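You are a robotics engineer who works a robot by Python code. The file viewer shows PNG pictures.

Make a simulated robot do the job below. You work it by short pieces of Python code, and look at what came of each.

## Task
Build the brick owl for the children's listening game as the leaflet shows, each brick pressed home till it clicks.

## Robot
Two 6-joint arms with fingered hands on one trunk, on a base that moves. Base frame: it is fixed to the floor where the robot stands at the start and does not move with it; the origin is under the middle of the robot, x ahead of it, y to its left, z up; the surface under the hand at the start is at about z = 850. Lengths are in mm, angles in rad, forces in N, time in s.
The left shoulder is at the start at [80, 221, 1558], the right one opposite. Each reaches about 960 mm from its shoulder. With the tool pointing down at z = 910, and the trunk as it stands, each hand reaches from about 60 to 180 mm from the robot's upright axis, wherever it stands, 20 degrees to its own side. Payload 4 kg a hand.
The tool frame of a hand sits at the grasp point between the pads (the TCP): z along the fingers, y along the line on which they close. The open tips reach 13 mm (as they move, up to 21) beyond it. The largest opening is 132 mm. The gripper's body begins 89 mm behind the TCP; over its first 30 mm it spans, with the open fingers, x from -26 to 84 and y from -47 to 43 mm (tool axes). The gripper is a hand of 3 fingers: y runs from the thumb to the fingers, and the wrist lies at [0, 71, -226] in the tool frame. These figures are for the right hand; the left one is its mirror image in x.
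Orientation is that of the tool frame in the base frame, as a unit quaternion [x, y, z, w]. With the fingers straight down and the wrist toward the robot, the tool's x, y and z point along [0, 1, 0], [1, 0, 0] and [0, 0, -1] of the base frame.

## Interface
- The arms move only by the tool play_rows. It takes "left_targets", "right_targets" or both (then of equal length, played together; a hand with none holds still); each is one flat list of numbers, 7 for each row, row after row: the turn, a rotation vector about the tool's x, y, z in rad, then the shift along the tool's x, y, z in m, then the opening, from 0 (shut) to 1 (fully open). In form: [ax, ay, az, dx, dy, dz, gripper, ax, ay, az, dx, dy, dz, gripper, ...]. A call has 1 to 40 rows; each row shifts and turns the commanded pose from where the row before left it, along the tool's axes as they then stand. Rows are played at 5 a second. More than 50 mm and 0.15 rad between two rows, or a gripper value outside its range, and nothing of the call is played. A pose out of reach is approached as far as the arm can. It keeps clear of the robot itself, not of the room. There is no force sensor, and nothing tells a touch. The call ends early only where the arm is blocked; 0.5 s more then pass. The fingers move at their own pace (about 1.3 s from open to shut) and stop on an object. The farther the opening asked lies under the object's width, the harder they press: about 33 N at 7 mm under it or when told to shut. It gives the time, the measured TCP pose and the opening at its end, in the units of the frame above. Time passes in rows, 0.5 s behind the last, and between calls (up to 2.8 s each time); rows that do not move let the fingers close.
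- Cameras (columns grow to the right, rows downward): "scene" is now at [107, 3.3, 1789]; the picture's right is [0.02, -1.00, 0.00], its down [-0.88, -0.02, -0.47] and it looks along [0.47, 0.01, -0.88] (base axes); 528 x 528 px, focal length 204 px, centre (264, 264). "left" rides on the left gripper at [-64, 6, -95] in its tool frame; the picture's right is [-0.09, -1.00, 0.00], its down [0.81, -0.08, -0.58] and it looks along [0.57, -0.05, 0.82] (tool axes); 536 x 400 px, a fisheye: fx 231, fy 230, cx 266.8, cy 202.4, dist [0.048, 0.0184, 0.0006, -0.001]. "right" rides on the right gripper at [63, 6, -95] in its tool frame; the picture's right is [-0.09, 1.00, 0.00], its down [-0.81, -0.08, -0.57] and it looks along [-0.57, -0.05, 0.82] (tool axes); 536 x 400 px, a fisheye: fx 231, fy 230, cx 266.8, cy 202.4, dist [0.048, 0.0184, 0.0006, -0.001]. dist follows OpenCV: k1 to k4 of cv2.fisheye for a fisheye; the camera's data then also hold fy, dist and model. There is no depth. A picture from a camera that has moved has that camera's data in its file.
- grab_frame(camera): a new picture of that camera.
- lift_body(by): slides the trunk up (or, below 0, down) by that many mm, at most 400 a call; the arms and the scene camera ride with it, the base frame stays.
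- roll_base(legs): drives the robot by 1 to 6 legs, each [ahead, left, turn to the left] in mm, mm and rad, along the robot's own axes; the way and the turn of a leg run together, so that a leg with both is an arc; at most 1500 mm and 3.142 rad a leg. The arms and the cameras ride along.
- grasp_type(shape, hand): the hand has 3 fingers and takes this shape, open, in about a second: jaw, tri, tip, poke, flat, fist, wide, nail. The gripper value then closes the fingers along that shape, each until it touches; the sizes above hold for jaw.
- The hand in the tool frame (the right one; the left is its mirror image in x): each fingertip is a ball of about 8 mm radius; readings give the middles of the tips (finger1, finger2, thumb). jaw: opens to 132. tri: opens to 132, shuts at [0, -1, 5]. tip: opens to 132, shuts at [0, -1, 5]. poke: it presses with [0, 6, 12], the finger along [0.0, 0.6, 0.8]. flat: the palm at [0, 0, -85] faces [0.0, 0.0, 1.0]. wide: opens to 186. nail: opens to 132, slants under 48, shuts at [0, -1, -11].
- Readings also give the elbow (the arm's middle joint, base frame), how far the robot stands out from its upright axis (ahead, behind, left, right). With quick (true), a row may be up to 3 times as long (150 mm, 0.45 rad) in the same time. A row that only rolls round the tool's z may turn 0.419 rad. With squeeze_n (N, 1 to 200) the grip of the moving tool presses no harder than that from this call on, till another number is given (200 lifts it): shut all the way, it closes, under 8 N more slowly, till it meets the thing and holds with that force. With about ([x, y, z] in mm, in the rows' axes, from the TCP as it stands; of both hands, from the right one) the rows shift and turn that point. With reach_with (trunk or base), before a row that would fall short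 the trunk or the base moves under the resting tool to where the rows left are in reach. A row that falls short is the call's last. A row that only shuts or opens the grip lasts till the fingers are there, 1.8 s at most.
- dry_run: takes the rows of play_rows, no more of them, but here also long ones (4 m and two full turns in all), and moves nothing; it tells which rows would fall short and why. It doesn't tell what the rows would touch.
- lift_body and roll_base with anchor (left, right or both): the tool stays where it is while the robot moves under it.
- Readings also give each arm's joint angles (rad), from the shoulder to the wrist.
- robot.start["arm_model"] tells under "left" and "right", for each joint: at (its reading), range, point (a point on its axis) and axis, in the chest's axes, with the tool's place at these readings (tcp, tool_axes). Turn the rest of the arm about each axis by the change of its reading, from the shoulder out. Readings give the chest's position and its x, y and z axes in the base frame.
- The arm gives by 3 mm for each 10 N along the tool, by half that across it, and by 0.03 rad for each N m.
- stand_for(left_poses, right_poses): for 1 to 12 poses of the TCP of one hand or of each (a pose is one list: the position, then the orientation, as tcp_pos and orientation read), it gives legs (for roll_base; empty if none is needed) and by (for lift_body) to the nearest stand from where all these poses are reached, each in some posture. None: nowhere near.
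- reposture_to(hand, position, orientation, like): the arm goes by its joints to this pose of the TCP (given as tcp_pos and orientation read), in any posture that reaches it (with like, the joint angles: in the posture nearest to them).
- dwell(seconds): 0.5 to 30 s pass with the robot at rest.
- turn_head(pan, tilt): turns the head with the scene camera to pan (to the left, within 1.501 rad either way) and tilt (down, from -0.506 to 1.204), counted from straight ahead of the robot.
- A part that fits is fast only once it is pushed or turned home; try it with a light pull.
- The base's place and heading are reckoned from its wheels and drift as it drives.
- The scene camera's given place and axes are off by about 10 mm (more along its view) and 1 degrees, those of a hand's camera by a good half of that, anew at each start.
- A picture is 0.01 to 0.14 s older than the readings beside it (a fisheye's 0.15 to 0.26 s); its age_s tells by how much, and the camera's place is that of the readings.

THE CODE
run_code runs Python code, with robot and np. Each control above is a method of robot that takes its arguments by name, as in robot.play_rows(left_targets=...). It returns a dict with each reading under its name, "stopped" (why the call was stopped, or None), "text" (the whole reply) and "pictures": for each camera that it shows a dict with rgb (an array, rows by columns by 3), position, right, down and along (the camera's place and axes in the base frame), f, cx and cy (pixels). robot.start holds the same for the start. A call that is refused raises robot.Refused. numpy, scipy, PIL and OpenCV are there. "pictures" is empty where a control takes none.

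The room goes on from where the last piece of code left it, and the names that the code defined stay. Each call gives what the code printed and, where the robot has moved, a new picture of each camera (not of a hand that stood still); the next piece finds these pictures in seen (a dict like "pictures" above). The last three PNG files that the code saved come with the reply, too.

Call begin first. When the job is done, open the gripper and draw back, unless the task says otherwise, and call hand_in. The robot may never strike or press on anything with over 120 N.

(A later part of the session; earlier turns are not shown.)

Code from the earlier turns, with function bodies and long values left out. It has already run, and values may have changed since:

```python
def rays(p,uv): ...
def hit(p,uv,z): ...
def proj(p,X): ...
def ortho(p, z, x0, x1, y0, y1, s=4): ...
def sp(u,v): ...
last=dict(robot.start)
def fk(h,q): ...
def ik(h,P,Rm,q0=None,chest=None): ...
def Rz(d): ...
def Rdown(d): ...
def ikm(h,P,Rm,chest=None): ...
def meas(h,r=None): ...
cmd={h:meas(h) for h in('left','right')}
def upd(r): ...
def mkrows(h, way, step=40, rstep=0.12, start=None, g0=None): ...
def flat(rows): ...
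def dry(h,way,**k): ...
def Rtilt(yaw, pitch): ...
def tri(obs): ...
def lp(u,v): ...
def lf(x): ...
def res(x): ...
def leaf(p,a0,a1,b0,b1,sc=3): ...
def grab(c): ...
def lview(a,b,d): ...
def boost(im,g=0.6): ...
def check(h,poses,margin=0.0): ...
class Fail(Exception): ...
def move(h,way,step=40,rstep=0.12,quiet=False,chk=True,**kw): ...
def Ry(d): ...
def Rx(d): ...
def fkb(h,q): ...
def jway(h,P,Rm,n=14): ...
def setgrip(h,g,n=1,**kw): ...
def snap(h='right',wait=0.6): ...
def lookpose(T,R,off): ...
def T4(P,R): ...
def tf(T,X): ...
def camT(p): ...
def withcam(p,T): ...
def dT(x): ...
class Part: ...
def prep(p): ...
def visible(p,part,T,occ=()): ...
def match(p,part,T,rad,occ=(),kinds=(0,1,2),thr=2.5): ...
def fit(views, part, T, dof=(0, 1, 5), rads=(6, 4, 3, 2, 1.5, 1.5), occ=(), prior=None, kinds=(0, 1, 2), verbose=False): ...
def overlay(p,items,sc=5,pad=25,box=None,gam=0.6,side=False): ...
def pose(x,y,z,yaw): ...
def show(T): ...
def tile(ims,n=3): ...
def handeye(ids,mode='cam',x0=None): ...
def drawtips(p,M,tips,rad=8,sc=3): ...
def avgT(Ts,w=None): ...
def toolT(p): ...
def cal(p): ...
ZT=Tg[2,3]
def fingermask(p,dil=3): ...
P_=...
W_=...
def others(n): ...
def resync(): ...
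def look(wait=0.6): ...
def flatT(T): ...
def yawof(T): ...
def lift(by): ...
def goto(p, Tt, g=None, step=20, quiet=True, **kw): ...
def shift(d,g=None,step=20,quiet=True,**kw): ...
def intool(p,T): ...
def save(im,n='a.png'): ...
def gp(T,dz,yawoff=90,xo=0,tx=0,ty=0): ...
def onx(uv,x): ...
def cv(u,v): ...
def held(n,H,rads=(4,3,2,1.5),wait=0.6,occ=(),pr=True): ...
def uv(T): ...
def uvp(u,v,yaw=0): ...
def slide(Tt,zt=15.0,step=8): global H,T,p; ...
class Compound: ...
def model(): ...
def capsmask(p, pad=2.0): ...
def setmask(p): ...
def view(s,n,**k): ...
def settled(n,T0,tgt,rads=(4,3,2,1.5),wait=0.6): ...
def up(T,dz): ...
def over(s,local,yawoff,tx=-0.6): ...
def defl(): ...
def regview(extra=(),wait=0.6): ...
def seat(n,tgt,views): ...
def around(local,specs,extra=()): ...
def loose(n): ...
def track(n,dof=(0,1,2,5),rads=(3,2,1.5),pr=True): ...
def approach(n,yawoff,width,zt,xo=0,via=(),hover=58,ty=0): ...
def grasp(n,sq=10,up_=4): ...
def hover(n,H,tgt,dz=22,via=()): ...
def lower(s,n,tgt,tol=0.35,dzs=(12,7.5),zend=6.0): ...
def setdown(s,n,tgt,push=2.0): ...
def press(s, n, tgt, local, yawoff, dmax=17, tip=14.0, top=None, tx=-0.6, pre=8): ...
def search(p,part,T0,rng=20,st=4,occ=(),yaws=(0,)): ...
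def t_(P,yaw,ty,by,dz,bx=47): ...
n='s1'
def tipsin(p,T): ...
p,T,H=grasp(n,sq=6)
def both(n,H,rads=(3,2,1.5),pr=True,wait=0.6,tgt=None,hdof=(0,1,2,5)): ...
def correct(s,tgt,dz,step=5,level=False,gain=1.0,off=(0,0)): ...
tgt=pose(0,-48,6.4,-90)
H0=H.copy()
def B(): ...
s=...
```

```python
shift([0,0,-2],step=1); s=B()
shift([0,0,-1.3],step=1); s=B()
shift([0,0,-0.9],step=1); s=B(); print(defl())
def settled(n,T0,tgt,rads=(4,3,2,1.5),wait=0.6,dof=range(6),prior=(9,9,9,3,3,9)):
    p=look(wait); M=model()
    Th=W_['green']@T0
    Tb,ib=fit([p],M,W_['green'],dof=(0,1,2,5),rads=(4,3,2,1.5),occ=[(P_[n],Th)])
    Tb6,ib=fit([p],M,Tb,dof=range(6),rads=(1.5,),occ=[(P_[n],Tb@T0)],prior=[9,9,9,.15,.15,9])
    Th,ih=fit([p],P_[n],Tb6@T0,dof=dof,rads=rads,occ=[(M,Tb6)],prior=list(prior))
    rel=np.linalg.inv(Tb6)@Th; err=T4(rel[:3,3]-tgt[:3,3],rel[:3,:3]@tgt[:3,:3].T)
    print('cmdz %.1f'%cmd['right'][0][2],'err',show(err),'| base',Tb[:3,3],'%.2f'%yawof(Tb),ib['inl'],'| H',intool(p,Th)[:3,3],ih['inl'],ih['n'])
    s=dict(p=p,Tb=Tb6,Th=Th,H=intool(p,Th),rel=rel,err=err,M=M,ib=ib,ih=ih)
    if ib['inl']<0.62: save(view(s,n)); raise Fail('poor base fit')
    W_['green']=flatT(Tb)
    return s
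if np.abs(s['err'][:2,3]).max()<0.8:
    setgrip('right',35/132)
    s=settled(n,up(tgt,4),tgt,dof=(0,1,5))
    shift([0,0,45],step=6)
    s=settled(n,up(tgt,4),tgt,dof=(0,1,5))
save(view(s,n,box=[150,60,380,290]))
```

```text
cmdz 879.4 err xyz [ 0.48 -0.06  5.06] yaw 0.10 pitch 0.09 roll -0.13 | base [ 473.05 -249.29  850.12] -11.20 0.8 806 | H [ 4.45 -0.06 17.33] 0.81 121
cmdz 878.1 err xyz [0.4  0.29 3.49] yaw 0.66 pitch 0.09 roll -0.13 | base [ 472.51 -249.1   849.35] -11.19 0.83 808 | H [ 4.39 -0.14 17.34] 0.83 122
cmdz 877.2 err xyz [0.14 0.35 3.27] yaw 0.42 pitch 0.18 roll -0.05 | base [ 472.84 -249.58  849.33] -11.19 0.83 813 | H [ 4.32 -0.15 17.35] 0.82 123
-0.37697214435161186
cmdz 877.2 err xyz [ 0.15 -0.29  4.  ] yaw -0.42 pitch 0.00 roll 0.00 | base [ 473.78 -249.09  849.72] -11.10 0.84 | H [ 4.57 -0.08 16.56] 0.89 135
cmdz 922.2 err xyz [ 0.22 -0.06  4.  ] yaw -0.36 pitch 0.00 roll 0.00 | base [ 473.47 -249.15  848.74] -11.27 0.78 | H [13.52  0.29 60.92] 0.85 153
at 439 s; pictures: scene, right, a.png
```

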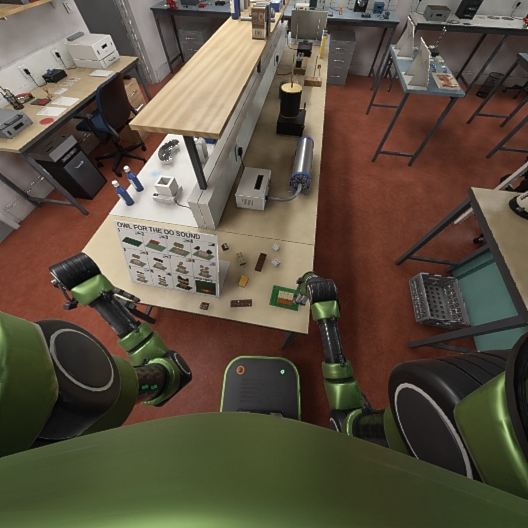

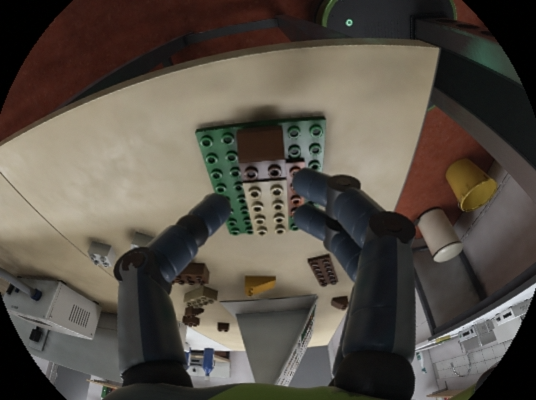

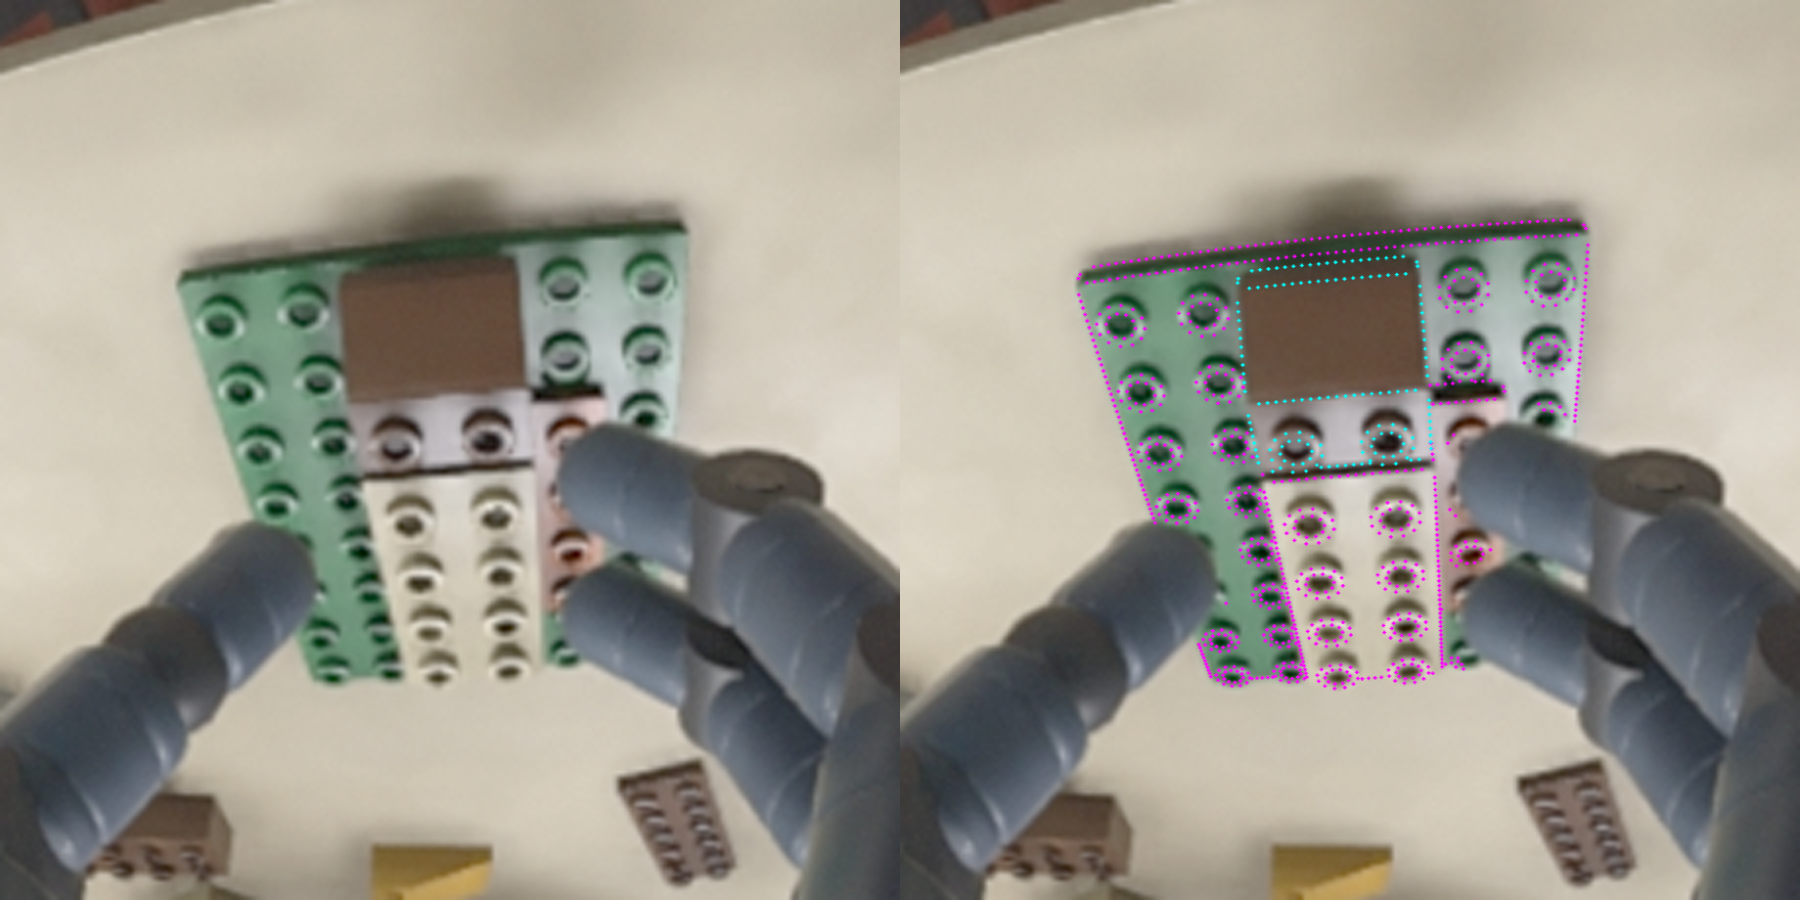

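```python
lift(95)
setgrip('right',0.0,squeeze_n=200)
Tb=W_['green']
move('right',[(tf(Tb,[0,-43,90]),Rdown(yawof(Tb)+135)),(tf(Tb,[0,-43,62]),Rdown(yawof(Tb)+90))],quiet=True)
def S(): return settled(n,up(tgt,zz),tgt,dof=(2,3,4),rads=(3,2,1.5))
zz=4; s=S(); print(s['p']['tips'])
goto(s['p'],over(s,[0,-43,48.5],90,0),step=4); s=S()
ims=[view(s,n,side=False,box=[150,90,380,290])]
for k in range(4):
    shift([0,0,-2.5],step=1.25); s=S(); zz=s['err'][2,3]; print('    defl %.1f'%defl(),np.linalg.inv(s['Tb'])@np.r_[s['p']['tool'][:3,3],1])
ims.append(view(s,n,side=False,box=[150,90,380,290]))
save(tile(ims,2))
```

```text
chest [46.3, -149.6, 1577.2]
cmdz 910.7 err xyz [0.   0.   4.61] yaw -0.00 pitch 0.20 roll -0.24 | base [ 473.94 -248.94  849.59] -10.95 0.84 | H [-0.24 -3.18 50.61] 0.86 86
[[ 12.5  -1.9   1.8]
 [-12.1  -1.8   1.8]
 [ -0.4   1.9  -1. ]]
cmdz 897.7 err xyz [ 0.   -0.    4.25] yaw -0.00 pitch 1.05 roll -0.20 | base [ 474.34 -248.66  849.25] -11.09 0.87 | H [ 0.32 -5.04 37.22] 0.96 84
cmdz 895.2 err xyz [0.   0.   4.25] yaw -0.00 pitch 0.91 roll -0.07 | base [ 473.56 -249.77  849.01] -11.05 0.88 | H [ 0.04 -5.67 35.71] 0.96 80
    defl 0.2 [  0.17 -42.35  46.36   1.  ]
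cmdz 892.7 err xyz [0.   0.   4.19] yaw -0.00 pitch -0.64 roll 0.62 | base [ 474.74 -248.37  849.25] -10.97 0.91 | H [-0.67 -6.12 33.33] 0.93 74
    defl 1.1 [ -0.31 -41.81  43.91   1.  ]
cmdz 890.2 err xyz [0.   0.   3.77] yaw 0.00 pitch 0.58 roll 0.46 | base [ 473.39 -248.5   849.37] -11.01 0.9 | H [ 0.15 -6.17 32.45] 0.95 75
    defl 1.5 [  0.52 -41.79  42.62   1.  ]
cmdz 887.7 err xyz [-0.    0.    3.52] yaw 0.00 pitch 0.70 roll 0.02 | base [ 474.3  -249.52  849.87] -11.03 0.88 | H [ 0.24 -5.88 32.01] 0.97 78
    defl 4.6 [  0.64 -42.1   41.93   1.  ]
at 454 s; pictures: scene, right, left, a.png
```

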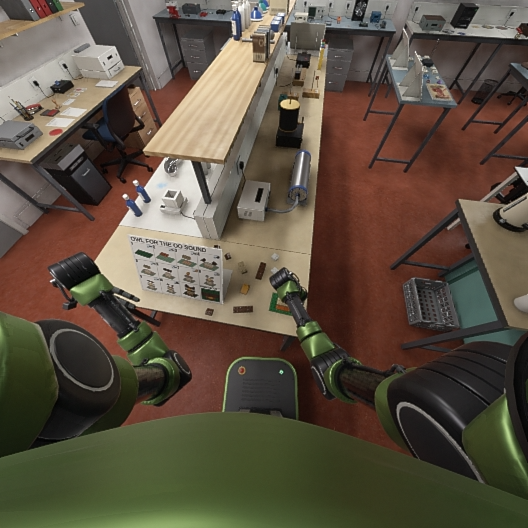

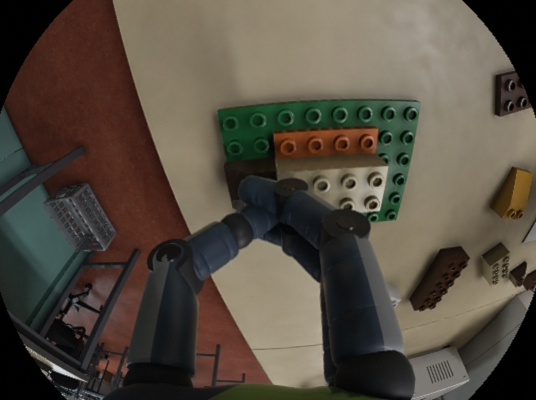

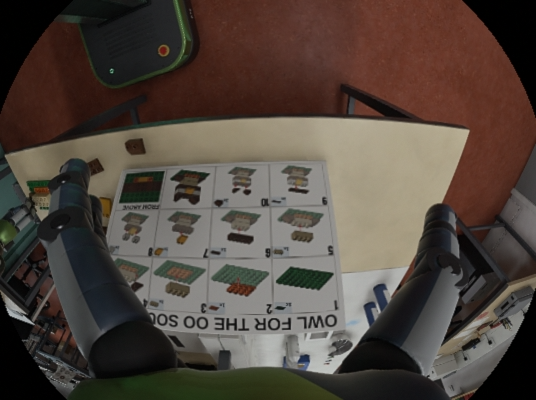

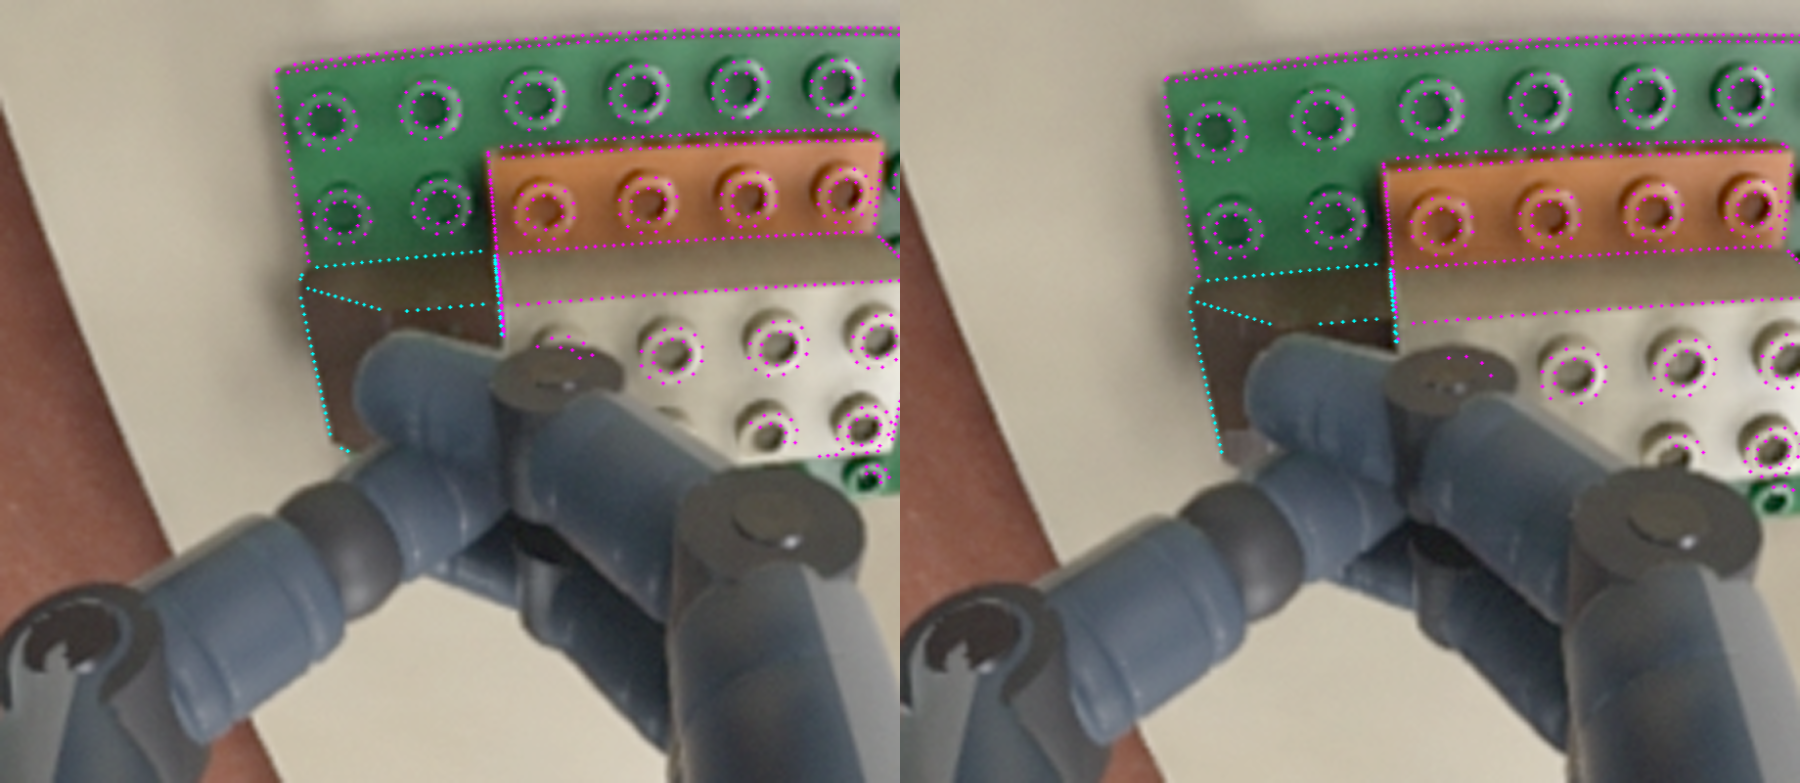

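```python
for k in range(7):
    shift([0,0,-2.5],step=1.25); s=S(); zz=max(0,s['err'][2,3]); print('    defl %.1f'%defl(),np.linalg.inv(s['Tb'])@np.r_[s['p']['tool'][:3,3],1],s['p']['tips'][:,1:].tolist())
    if defl()>11.5: break
save(view(s,n,box=[150,90,380,290]))
```

```text
cmdz 885.2 err xyz [0.   0.   3.32] yaw 0.00 pitch 0.48 roll 0.16 | base [ 474.14 -248.67  850.1 ] -11.02 0.89 | H [ 0.33 -6.26 31.74] 0.94 78
    defl 5.8 [  0.66 -41.71  41.44   1.  ] [[-3.6, 0.9], [-1.8, 1.4], [3.1, -1.5]]
cmdz 882.7 err xyz [0.   0.   2.63] yaw -0.01 pitch 1.95 roll -0.38 | base [ 472.93 -249.    849.36] -11.05 0.9 | H [ 1.1  -7.21 28.8 ] 0.92 76
    defl 4.4 [  1.36 -40.77  37.81   1.  ] [[-6.9, -0.5], [-5.9, -0.2], [5.6, -3.1]]
cmdz 880.2 err xyz [0.  0.  1.9] yaw -0.00 pitch 2.10 roll -0.18 | base [ 474.46 -248.58  849.95] -11.11 0.91 | H [ 1.2  -7.18 28.69] 0.95 76
    defl 7.8 [  1.47 -40.82  36.98   1.  ] [[-6.9, -0.5], [-5.9, -0.2], [5.6, -3.1]]
cmdz 877.7 err xyz [0.   0.   1.69] yaw -0.00 pitch 1.96 roll -0.05 | base [ 474.43 -248.6   849.96] -11.12 0.89 | H [ 1.2  -6.91 28.49] 0.94 79
    defl 9.8 [  1.42 -41.08  36.57   1.  ] [[-6.9, -0.5], [-5.9, -0.2], [5.6, -3.1]]
cmdz 875.2 err xyz [ 0.   -0.    1.69] yaw -0.00 pitch 1.51 roll -0.05 | base [ 473.89 -250.31  848.87] -11.02 0.86 | H [ 1.22 -5.8  27.15] 0.89 74
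    defl 8.9 [  1.35 -42.22  35.24   1.  ] [[-7.8, -1.7], [-7.3, -1.1], [7.1, -5.2]]
cmdz 872.7 err xyz [0.   0.   1.69] yaw 0.00 pitch 1.40 roll 0.18 | base [ 473.74 -248.59  849.53] -11.12 0.87 | H [ 1.28 -4.98 26.12] 0.86 70
    defl 10.9 [  1.41 -43.12  34.22   1.  ] [[-7.8, -1.7], [-7.3, -1.1], [7.4, -5.3]]
cmdz 870.2 err xyz [0.   0.   1.46] yaw -0.00 pitch 1.40 roll -0.18 | base [ 473.59 -249.7   849.51] -11.08 0.88 | H [ 1.32 -4.49 25.63] 1.0 55
    defl 13.0 [  1.39 -43.66  33.51   1.  ] [[-8.9, -1.9], [-7.3, -1.1], [8.6, -5.9]]
at 462 s; pictures: scene, right, a.png
```

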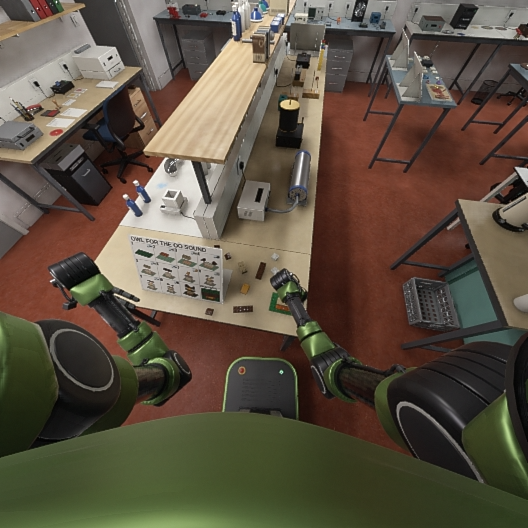

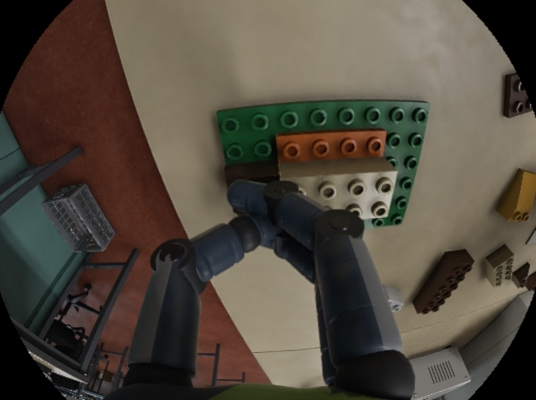

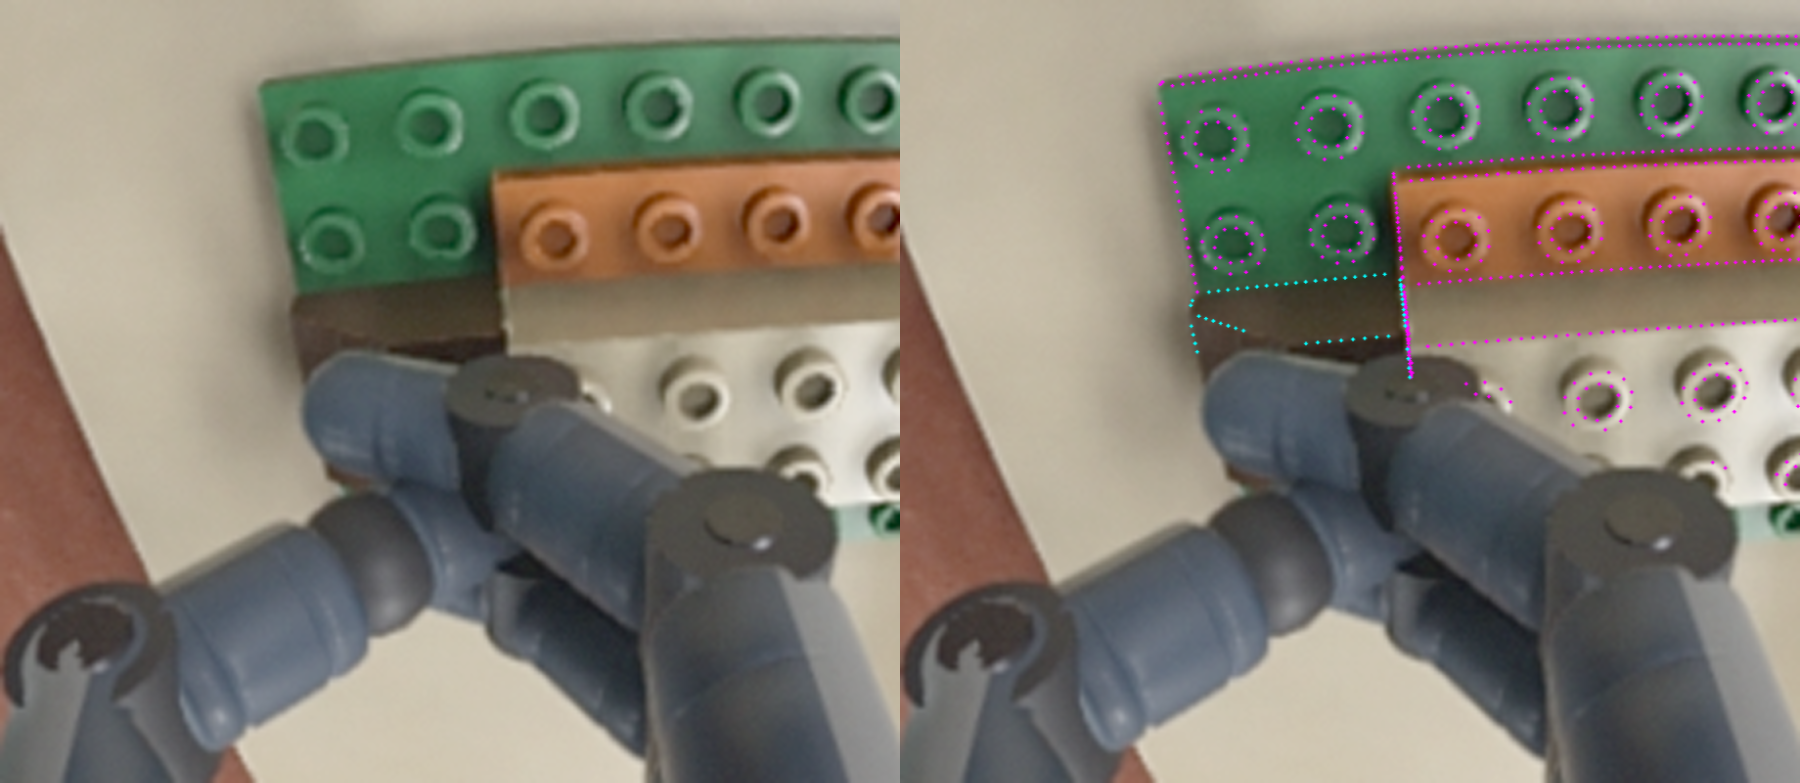

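```python
shift([0,0,defl()+8],step=3); shift([0,0,30],step=8)
setgrip('right',0.9); print(last['right_fingertips'])
vs=around([0,-45,20],[(90,(-20,0,42),0),(135,(-20,0,42),0),(180,(-25,0,42),-10)],[(P_[n],up(tgt,1))]); print([v['inl'] for v in vs])
T=seat(n,tgt,vs)
save(tile([overlay(v,[(model(),np.eye(4)),(P_[n],T)],sc=5,pad=10) for v in vs],2))
```

```text
[[11.6, 66.9, 5.0], [-12.3, 67.2, 5.4], [0.5, -67.5, 3.9]]
[0.88, 0.82, 0.78]
s1 z by view [(2.01, 0.8), (2.69, 0.74), (1.5, 0.78)] corners [([16.0, -64.0], 1.37), ([-16.0, -64.0], 2.15), ([-16.0, -32.0], 1.29), ([16.0, -32.0], 0.51)] 0.86 free [ 0.06 -0.22  1.31]
at 473 s; pictures: scene, right, a.png
```

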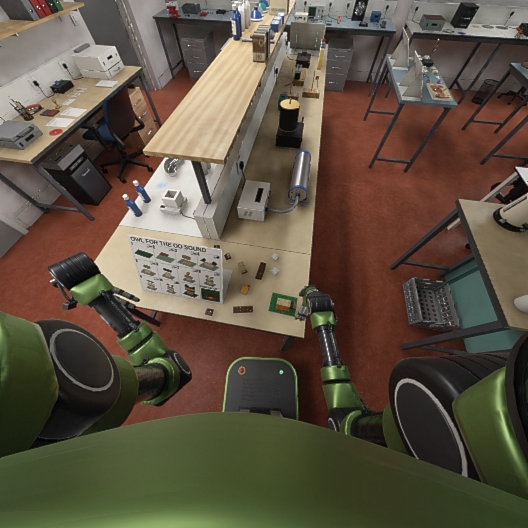

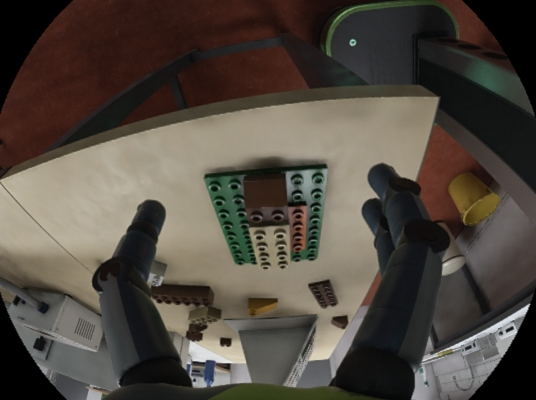

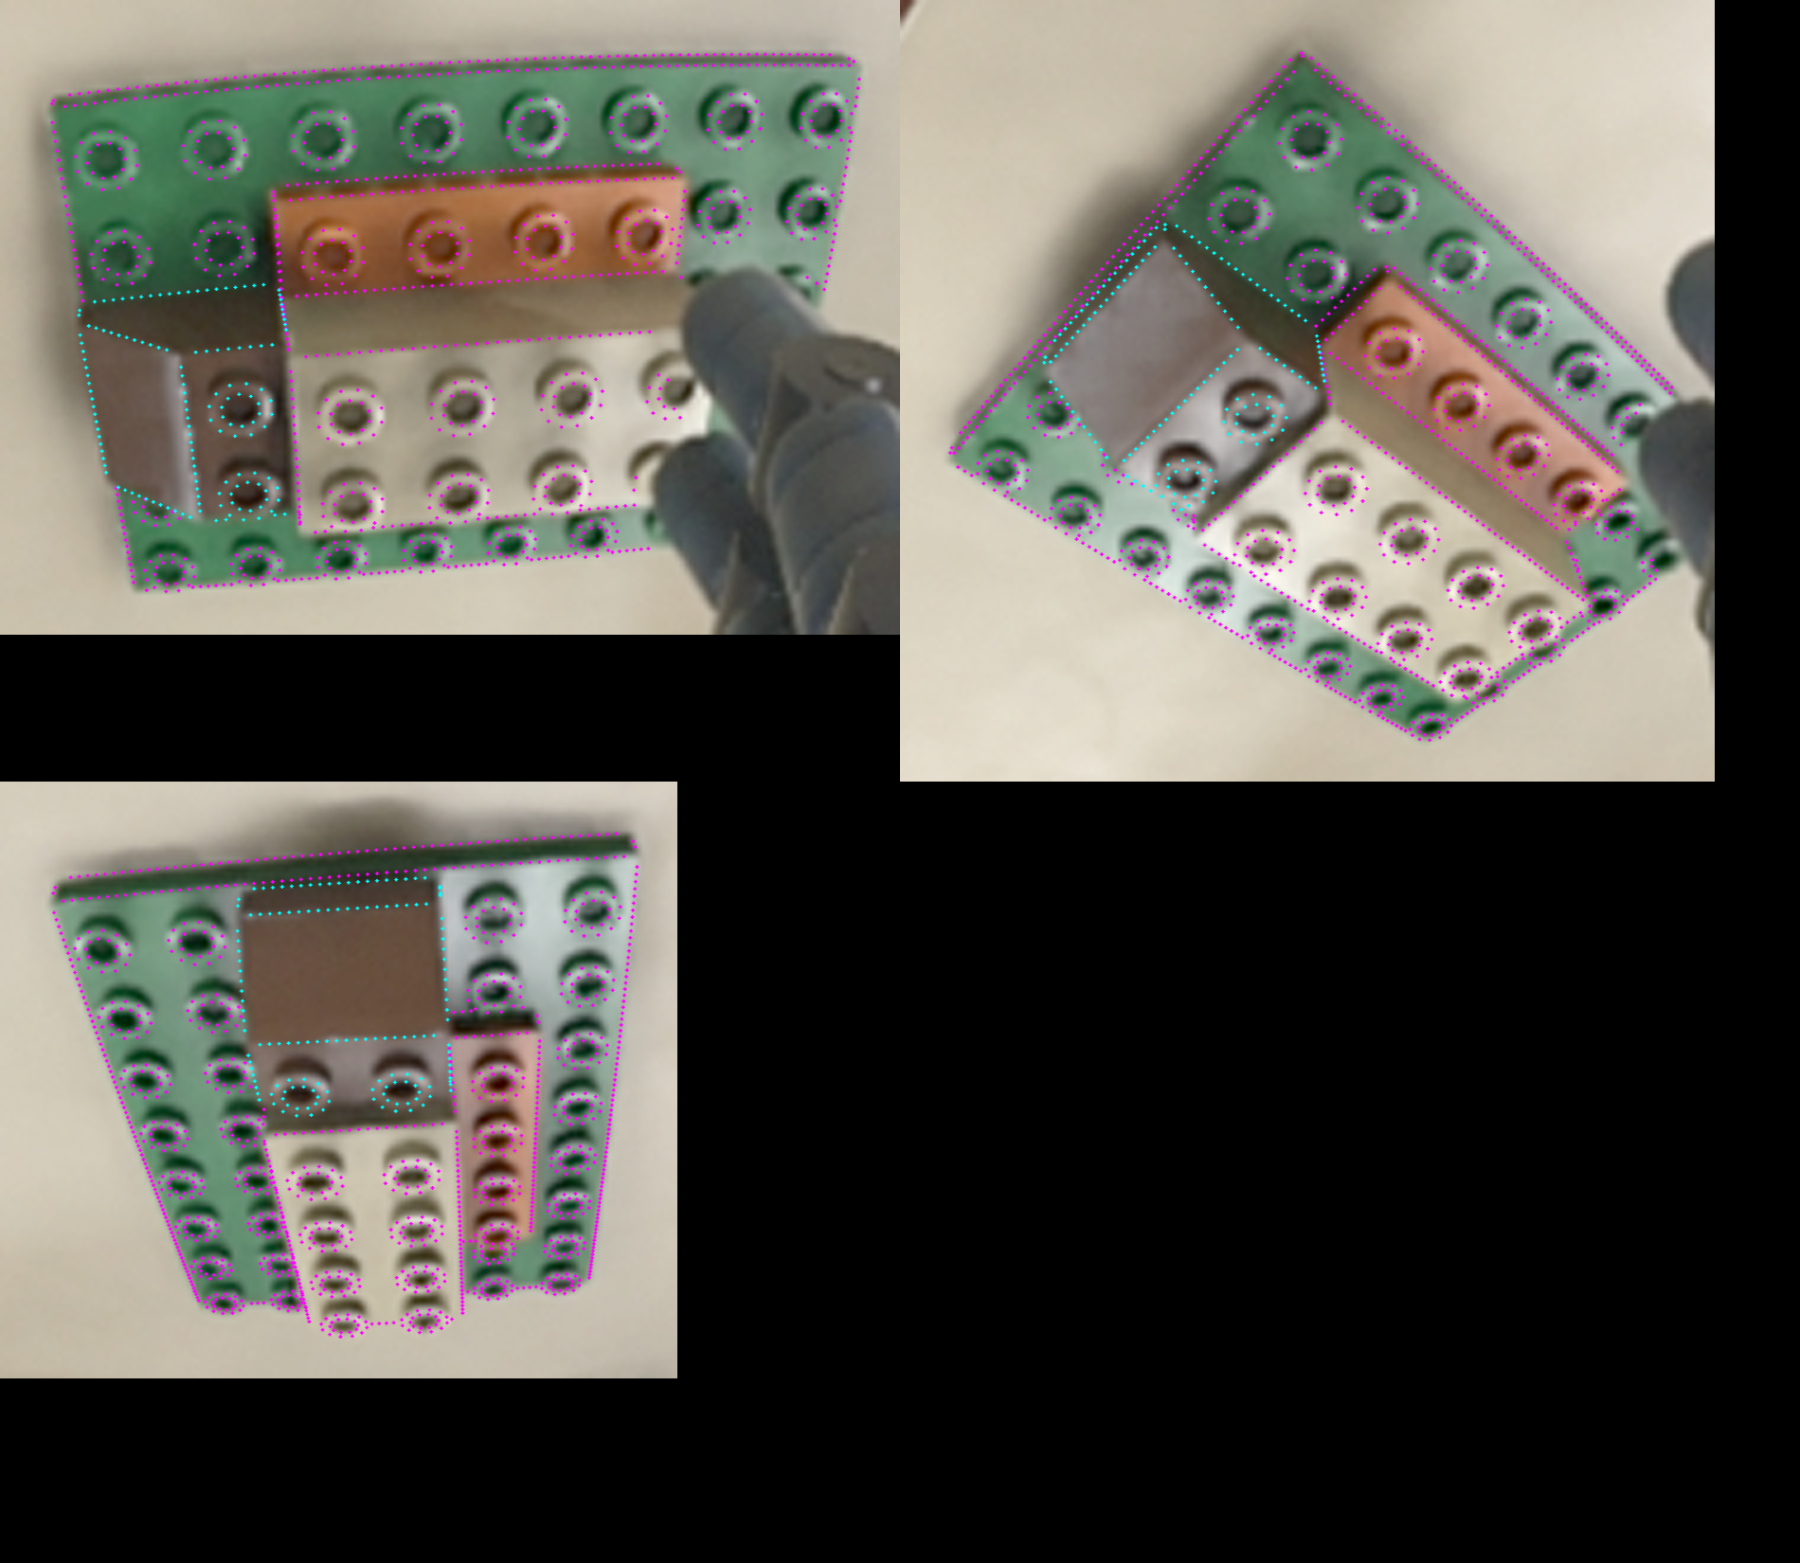

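```python
Tb=W_['green']; T1=T.copy()
move('right',[(tf(Tb,[0,-68,62]),Rdown(yawof(Tb)+135),26/132),(tf(Tb,[0,-68,55]),Rdown(yawof(Tb)+90))],quiet=True)
def S(): 
    global T1
    s=settled(n,T1,tgt,dof=(2,3,4),rads=(2,1.5)); return s
def loc(s): return tf(np.linalg.inv(s['Tb']),s['p']['tool'][:3,3])
s=S(); goto(s['p'],over(s,[0,-68,45],90,0),step=4); s=S(); print(loc(s),s['p']['tips'].tolist())
goto(s['p'],over(s,[0,-68,42.5],90,0),step=2); s=S(); print(loc(s))
ims=[view(s,n,side=False,box=[200,90,450,290])]
for k in range(8):
    shift([0,0,-2.5],step=1.25); s=S(); print('    defl %.1f'%defl(),loc(s),s['p']['tips'][:,1:].tolist())
    if defl()>11.5: break
ims.append(view(s,n,side=False,box=[200,90,450,290]))
save(tile(ims,2))
```

```text
cmdz 904.3 err xyz [0.01 0.01 1.55] yaw -0.01 pitch 1.21 roll -1.03 | base [ 473.16 -248.64  849.83] -11.07 0.88 | H [-0.22 21.21 47.72] 0.81 85
cmdz 893.4 err xyz [0.01 0.01 1.76] yaw -0.02 pitch 1.37 roll -1.57 | base [ 474.43 -247.85  849.41] -11.14 0.87 | H [ 1.25 20.32 36.56] 0.75 75
[  1.2  -68.36  44.7 ] [[11.7, 20.3, 5.2], [-11.7, 20.9, 5.2], [0.5, -21.7, 3.8]]
cmdz 891.3 err xyz [0.01 0.01 1.63] yaw -0.01 pitch 1.05 roll -0.44 | base [ 474.66 -248.06  850.13] -11.05 0.88 | H [-0.12 20.13 34.81] 0.92 74
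[  0.1  -68.07  42.87]
cmdz 888.8 err xyz [0.   0.   1.44] yaw -0.03 pitch 1.73 roll -0.90 | base [ 473.88 -248.68  849.01] -11.06 0.88 | H [-0.03 19.7  34.38] 0.86 72
    defl 1.4 [  0.19 -67.76  42.18] [[18.9, 4.2], [20.3, 5.0], [-21.7, 3.8]]
cmdz 886.3 err xyz [0.01 0.01 1.6 ] yaw -0.01 pitch 1.02 roll -0.23 | base [ 474.2  -247.89  849.07] -11.04 0.88 | H [ 0.25 20.14 33.94] 0.9 73
    defl 3.8 [  0.49 -68.28  41.85] [[18.9, 4.2], [20.3, 5.0], [-21.7, 3.8]]
cmdz 883.8 err xyz [-0.   -0.    1.15] yaw 0.01 pitch -0.94 roll 0.08 | base [ 474.22 -248.08  849.41] -11.09 0.88 | H [-0.22 20.97 33.16] 0.83 72
    defl 5.5 [ -0.08 -69.23  40.55] [[18.9, 4.2], [20.3, 5.0], [-21.7, 3.8]]
cmdz 881.3 err xyz [-0.01 -0.01  0.94] yaw 0.00 pitch 0.12 roll -0.52 | base [ 473.77 -247.48  850.07] -11.14 0.89 | H [-0.13 21.57 33.57] 0.97 70
    defl 8.0 [  0.07 -69.97  40.65] [[21.5, 4.4], [20.9, 4.8], [-21.7, 3.8]]
cmdz 878.8 err xyz [-0.01 -0.01  1.09] yaw 0.02 pitch -0.54 roll -0.95 | base [ 474.39 -247.27  850.37] -11.13 0.9 | H [ 0.03 21.53 32.83] 0.88 88
    defl 12.1 [  0.13 -70.01  40.01] [[19.8, 5.2], [19.7, 5.0], [-21.7, 3.8]]
at 487 s; pictures: scene, right, a.png
```

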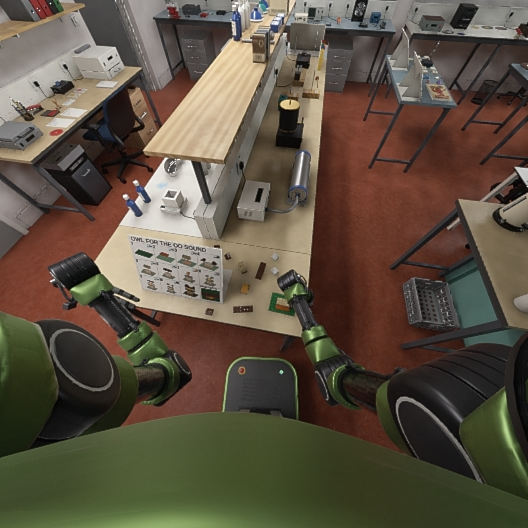

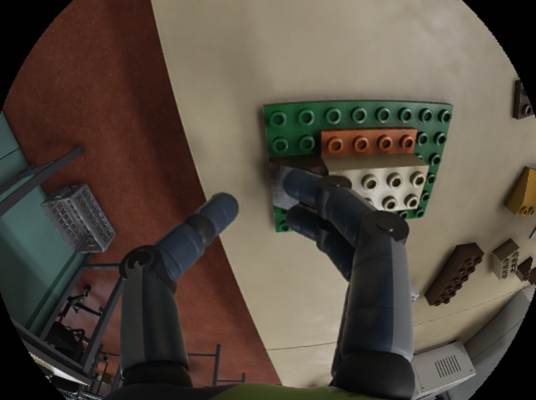

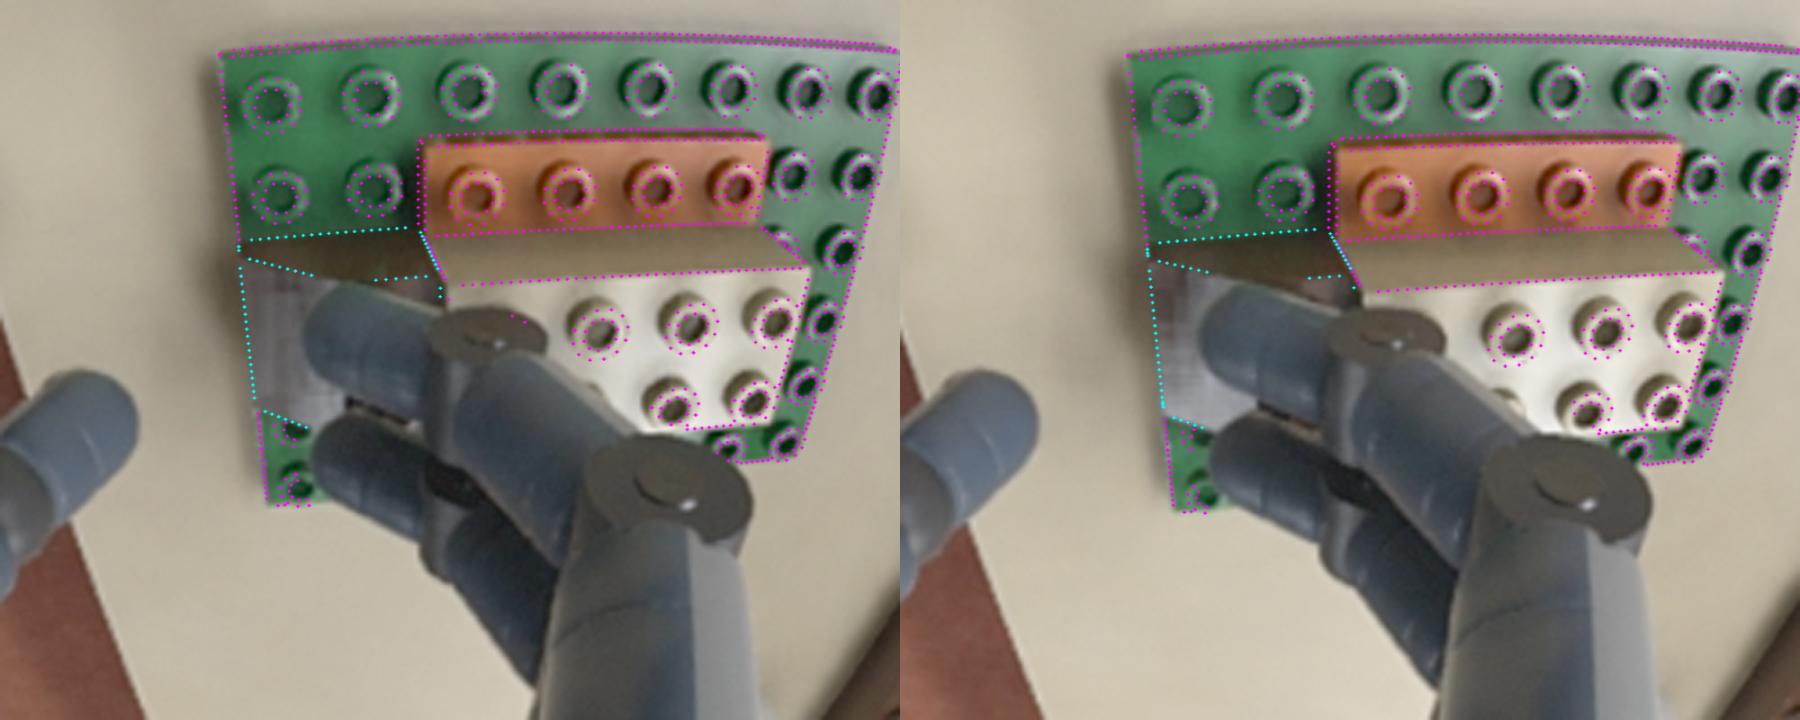

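```python
shift([0,0,-3],step=1.25); s=S(); print('    defl %.1f'%defl(),loc(s),s['p']['tips'][:,1:].tolist())
shift([0,0,defl()+8],step=3); shift([0,0,25],step=8)
setgrip('right',0.9)
vs=around([0,-45,20],[(90,(-25,0,42),-10),(135,(-25,0,42),-10),(180,(-25,0,42),-15)],[(P_[n],up(tgt,0.3))]); print([v['inl'] for v in vs])
T=seat(n,tgt,vs)
save(tile([overlay(v,[(model(),np.eye(4)),(P_[n],tgt)],sc=5,pad=10) for v in vs[::2]],2))
```

```text
cmdz 875.8 err xyz [-0.03 -0.04  0.  ] yaw -0.02 pitch 1.40 roll -1.80 | base [ 474.1  -246.1   850.17] -11.26 0.31 | H [-0.09 21.77 21.71] 0.14 77
Traceback (most recent call last):
  File "code74", line 2, in <module>
    shift([0,0,-3],step=1.25); s=S(); print('    defl %.1f'%defl(),loc(s),s['p']['tips'][:,1:].tolist())
                                 ~^^
  File "code73", line 6, in S
    s=settled(n,T1,tgt,dof=(2,3,4),rads=(2,1.5)); return s
  File "code69", line 14, in settled
    if ib['inl']<0.62: save(view(s,n)); raise Fail('poor base fit')
                                        ^^^^^^^^^^^^^^^^^^^^^^^^^^^
Fail: poor base fit
at 489 s; pictures: scene, right, a.png
```

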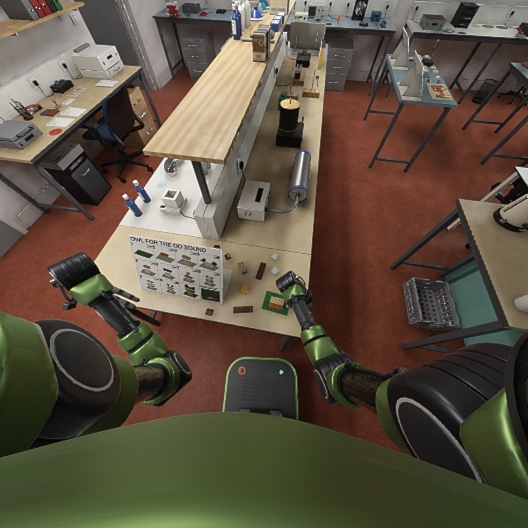

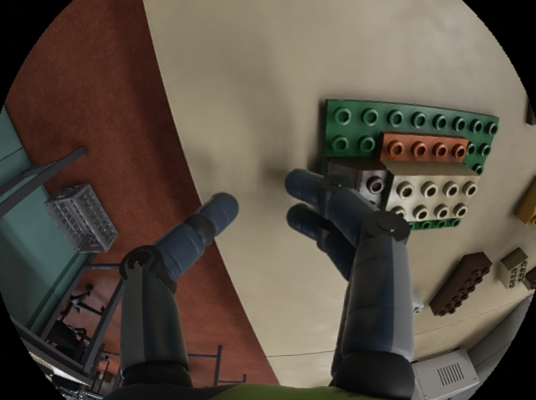

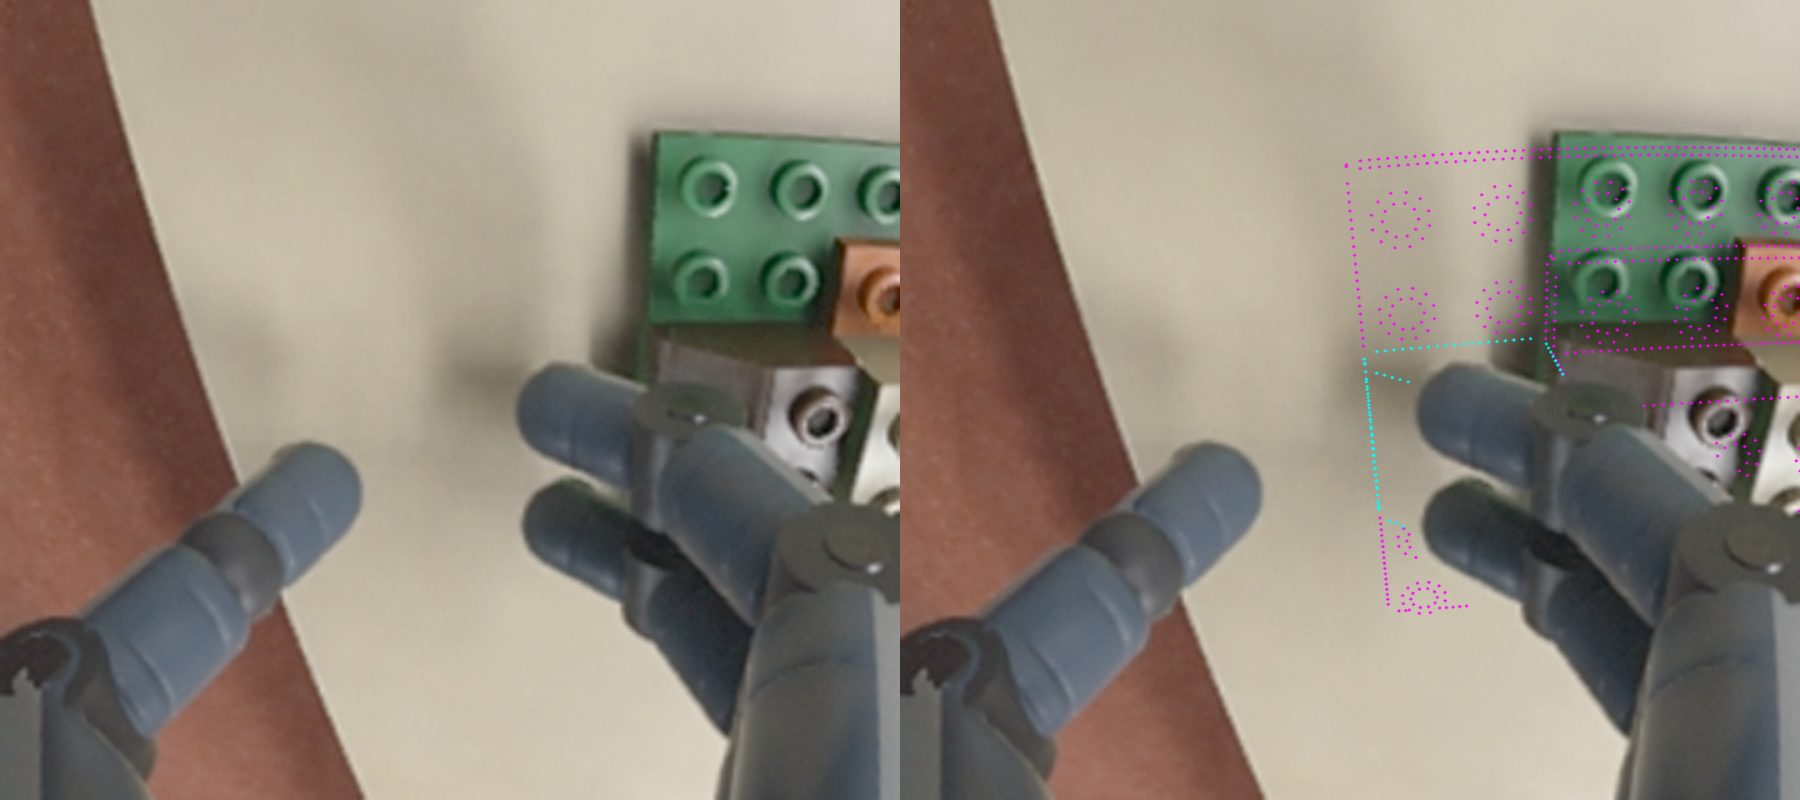

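```python
shift([0,0,55],step=10); setgrip('right',0.9)
move('right',[([478,-225,925],Rdown(100))],quiet=True)
p=look(); MM=Compound(model().items+[(P_[n],tgt)])
T,inl=search(p,MM,pose(478,-214,ZT,-14),rng=8,yaws=(-4,0,4)); print(show(T),inl); W_['green']=T
vs=around([0,-45,20],[(90,(-25,0,42),-10),(135,(-25,0,42),-10),(180,(-25,0,42),-15)],[(P_[n],up(tgt,0.3))]); print([v['inl'] for v in vs])
T=seat(n,tgt,vs)
save(tile([overlay(v,[(model(),np.eye(4)),(P_[n],tgt)],sc=5,pad=10) for v in vs[::2]],2))
```

```text
xyz [ 480.03 -215.85  849.72] yaw -13.90 pitch 0.00 roll 0.00 0.84
[0.85, 0.81, 0.79]
s1 z by view [(0.56, 0.71), (1.07, 0.83), (0.61, 0.89)] corners [([16.0, -64.0], 0.8), ([-16.0, -64.0], 0.91), ([-16.0, -32.0], 0.21), ([16.0, -32.0], 0.11)] 0.84 free [ 0.22 -0.24  0.52]
at 500 s; pictures: scene, right, a.png
```

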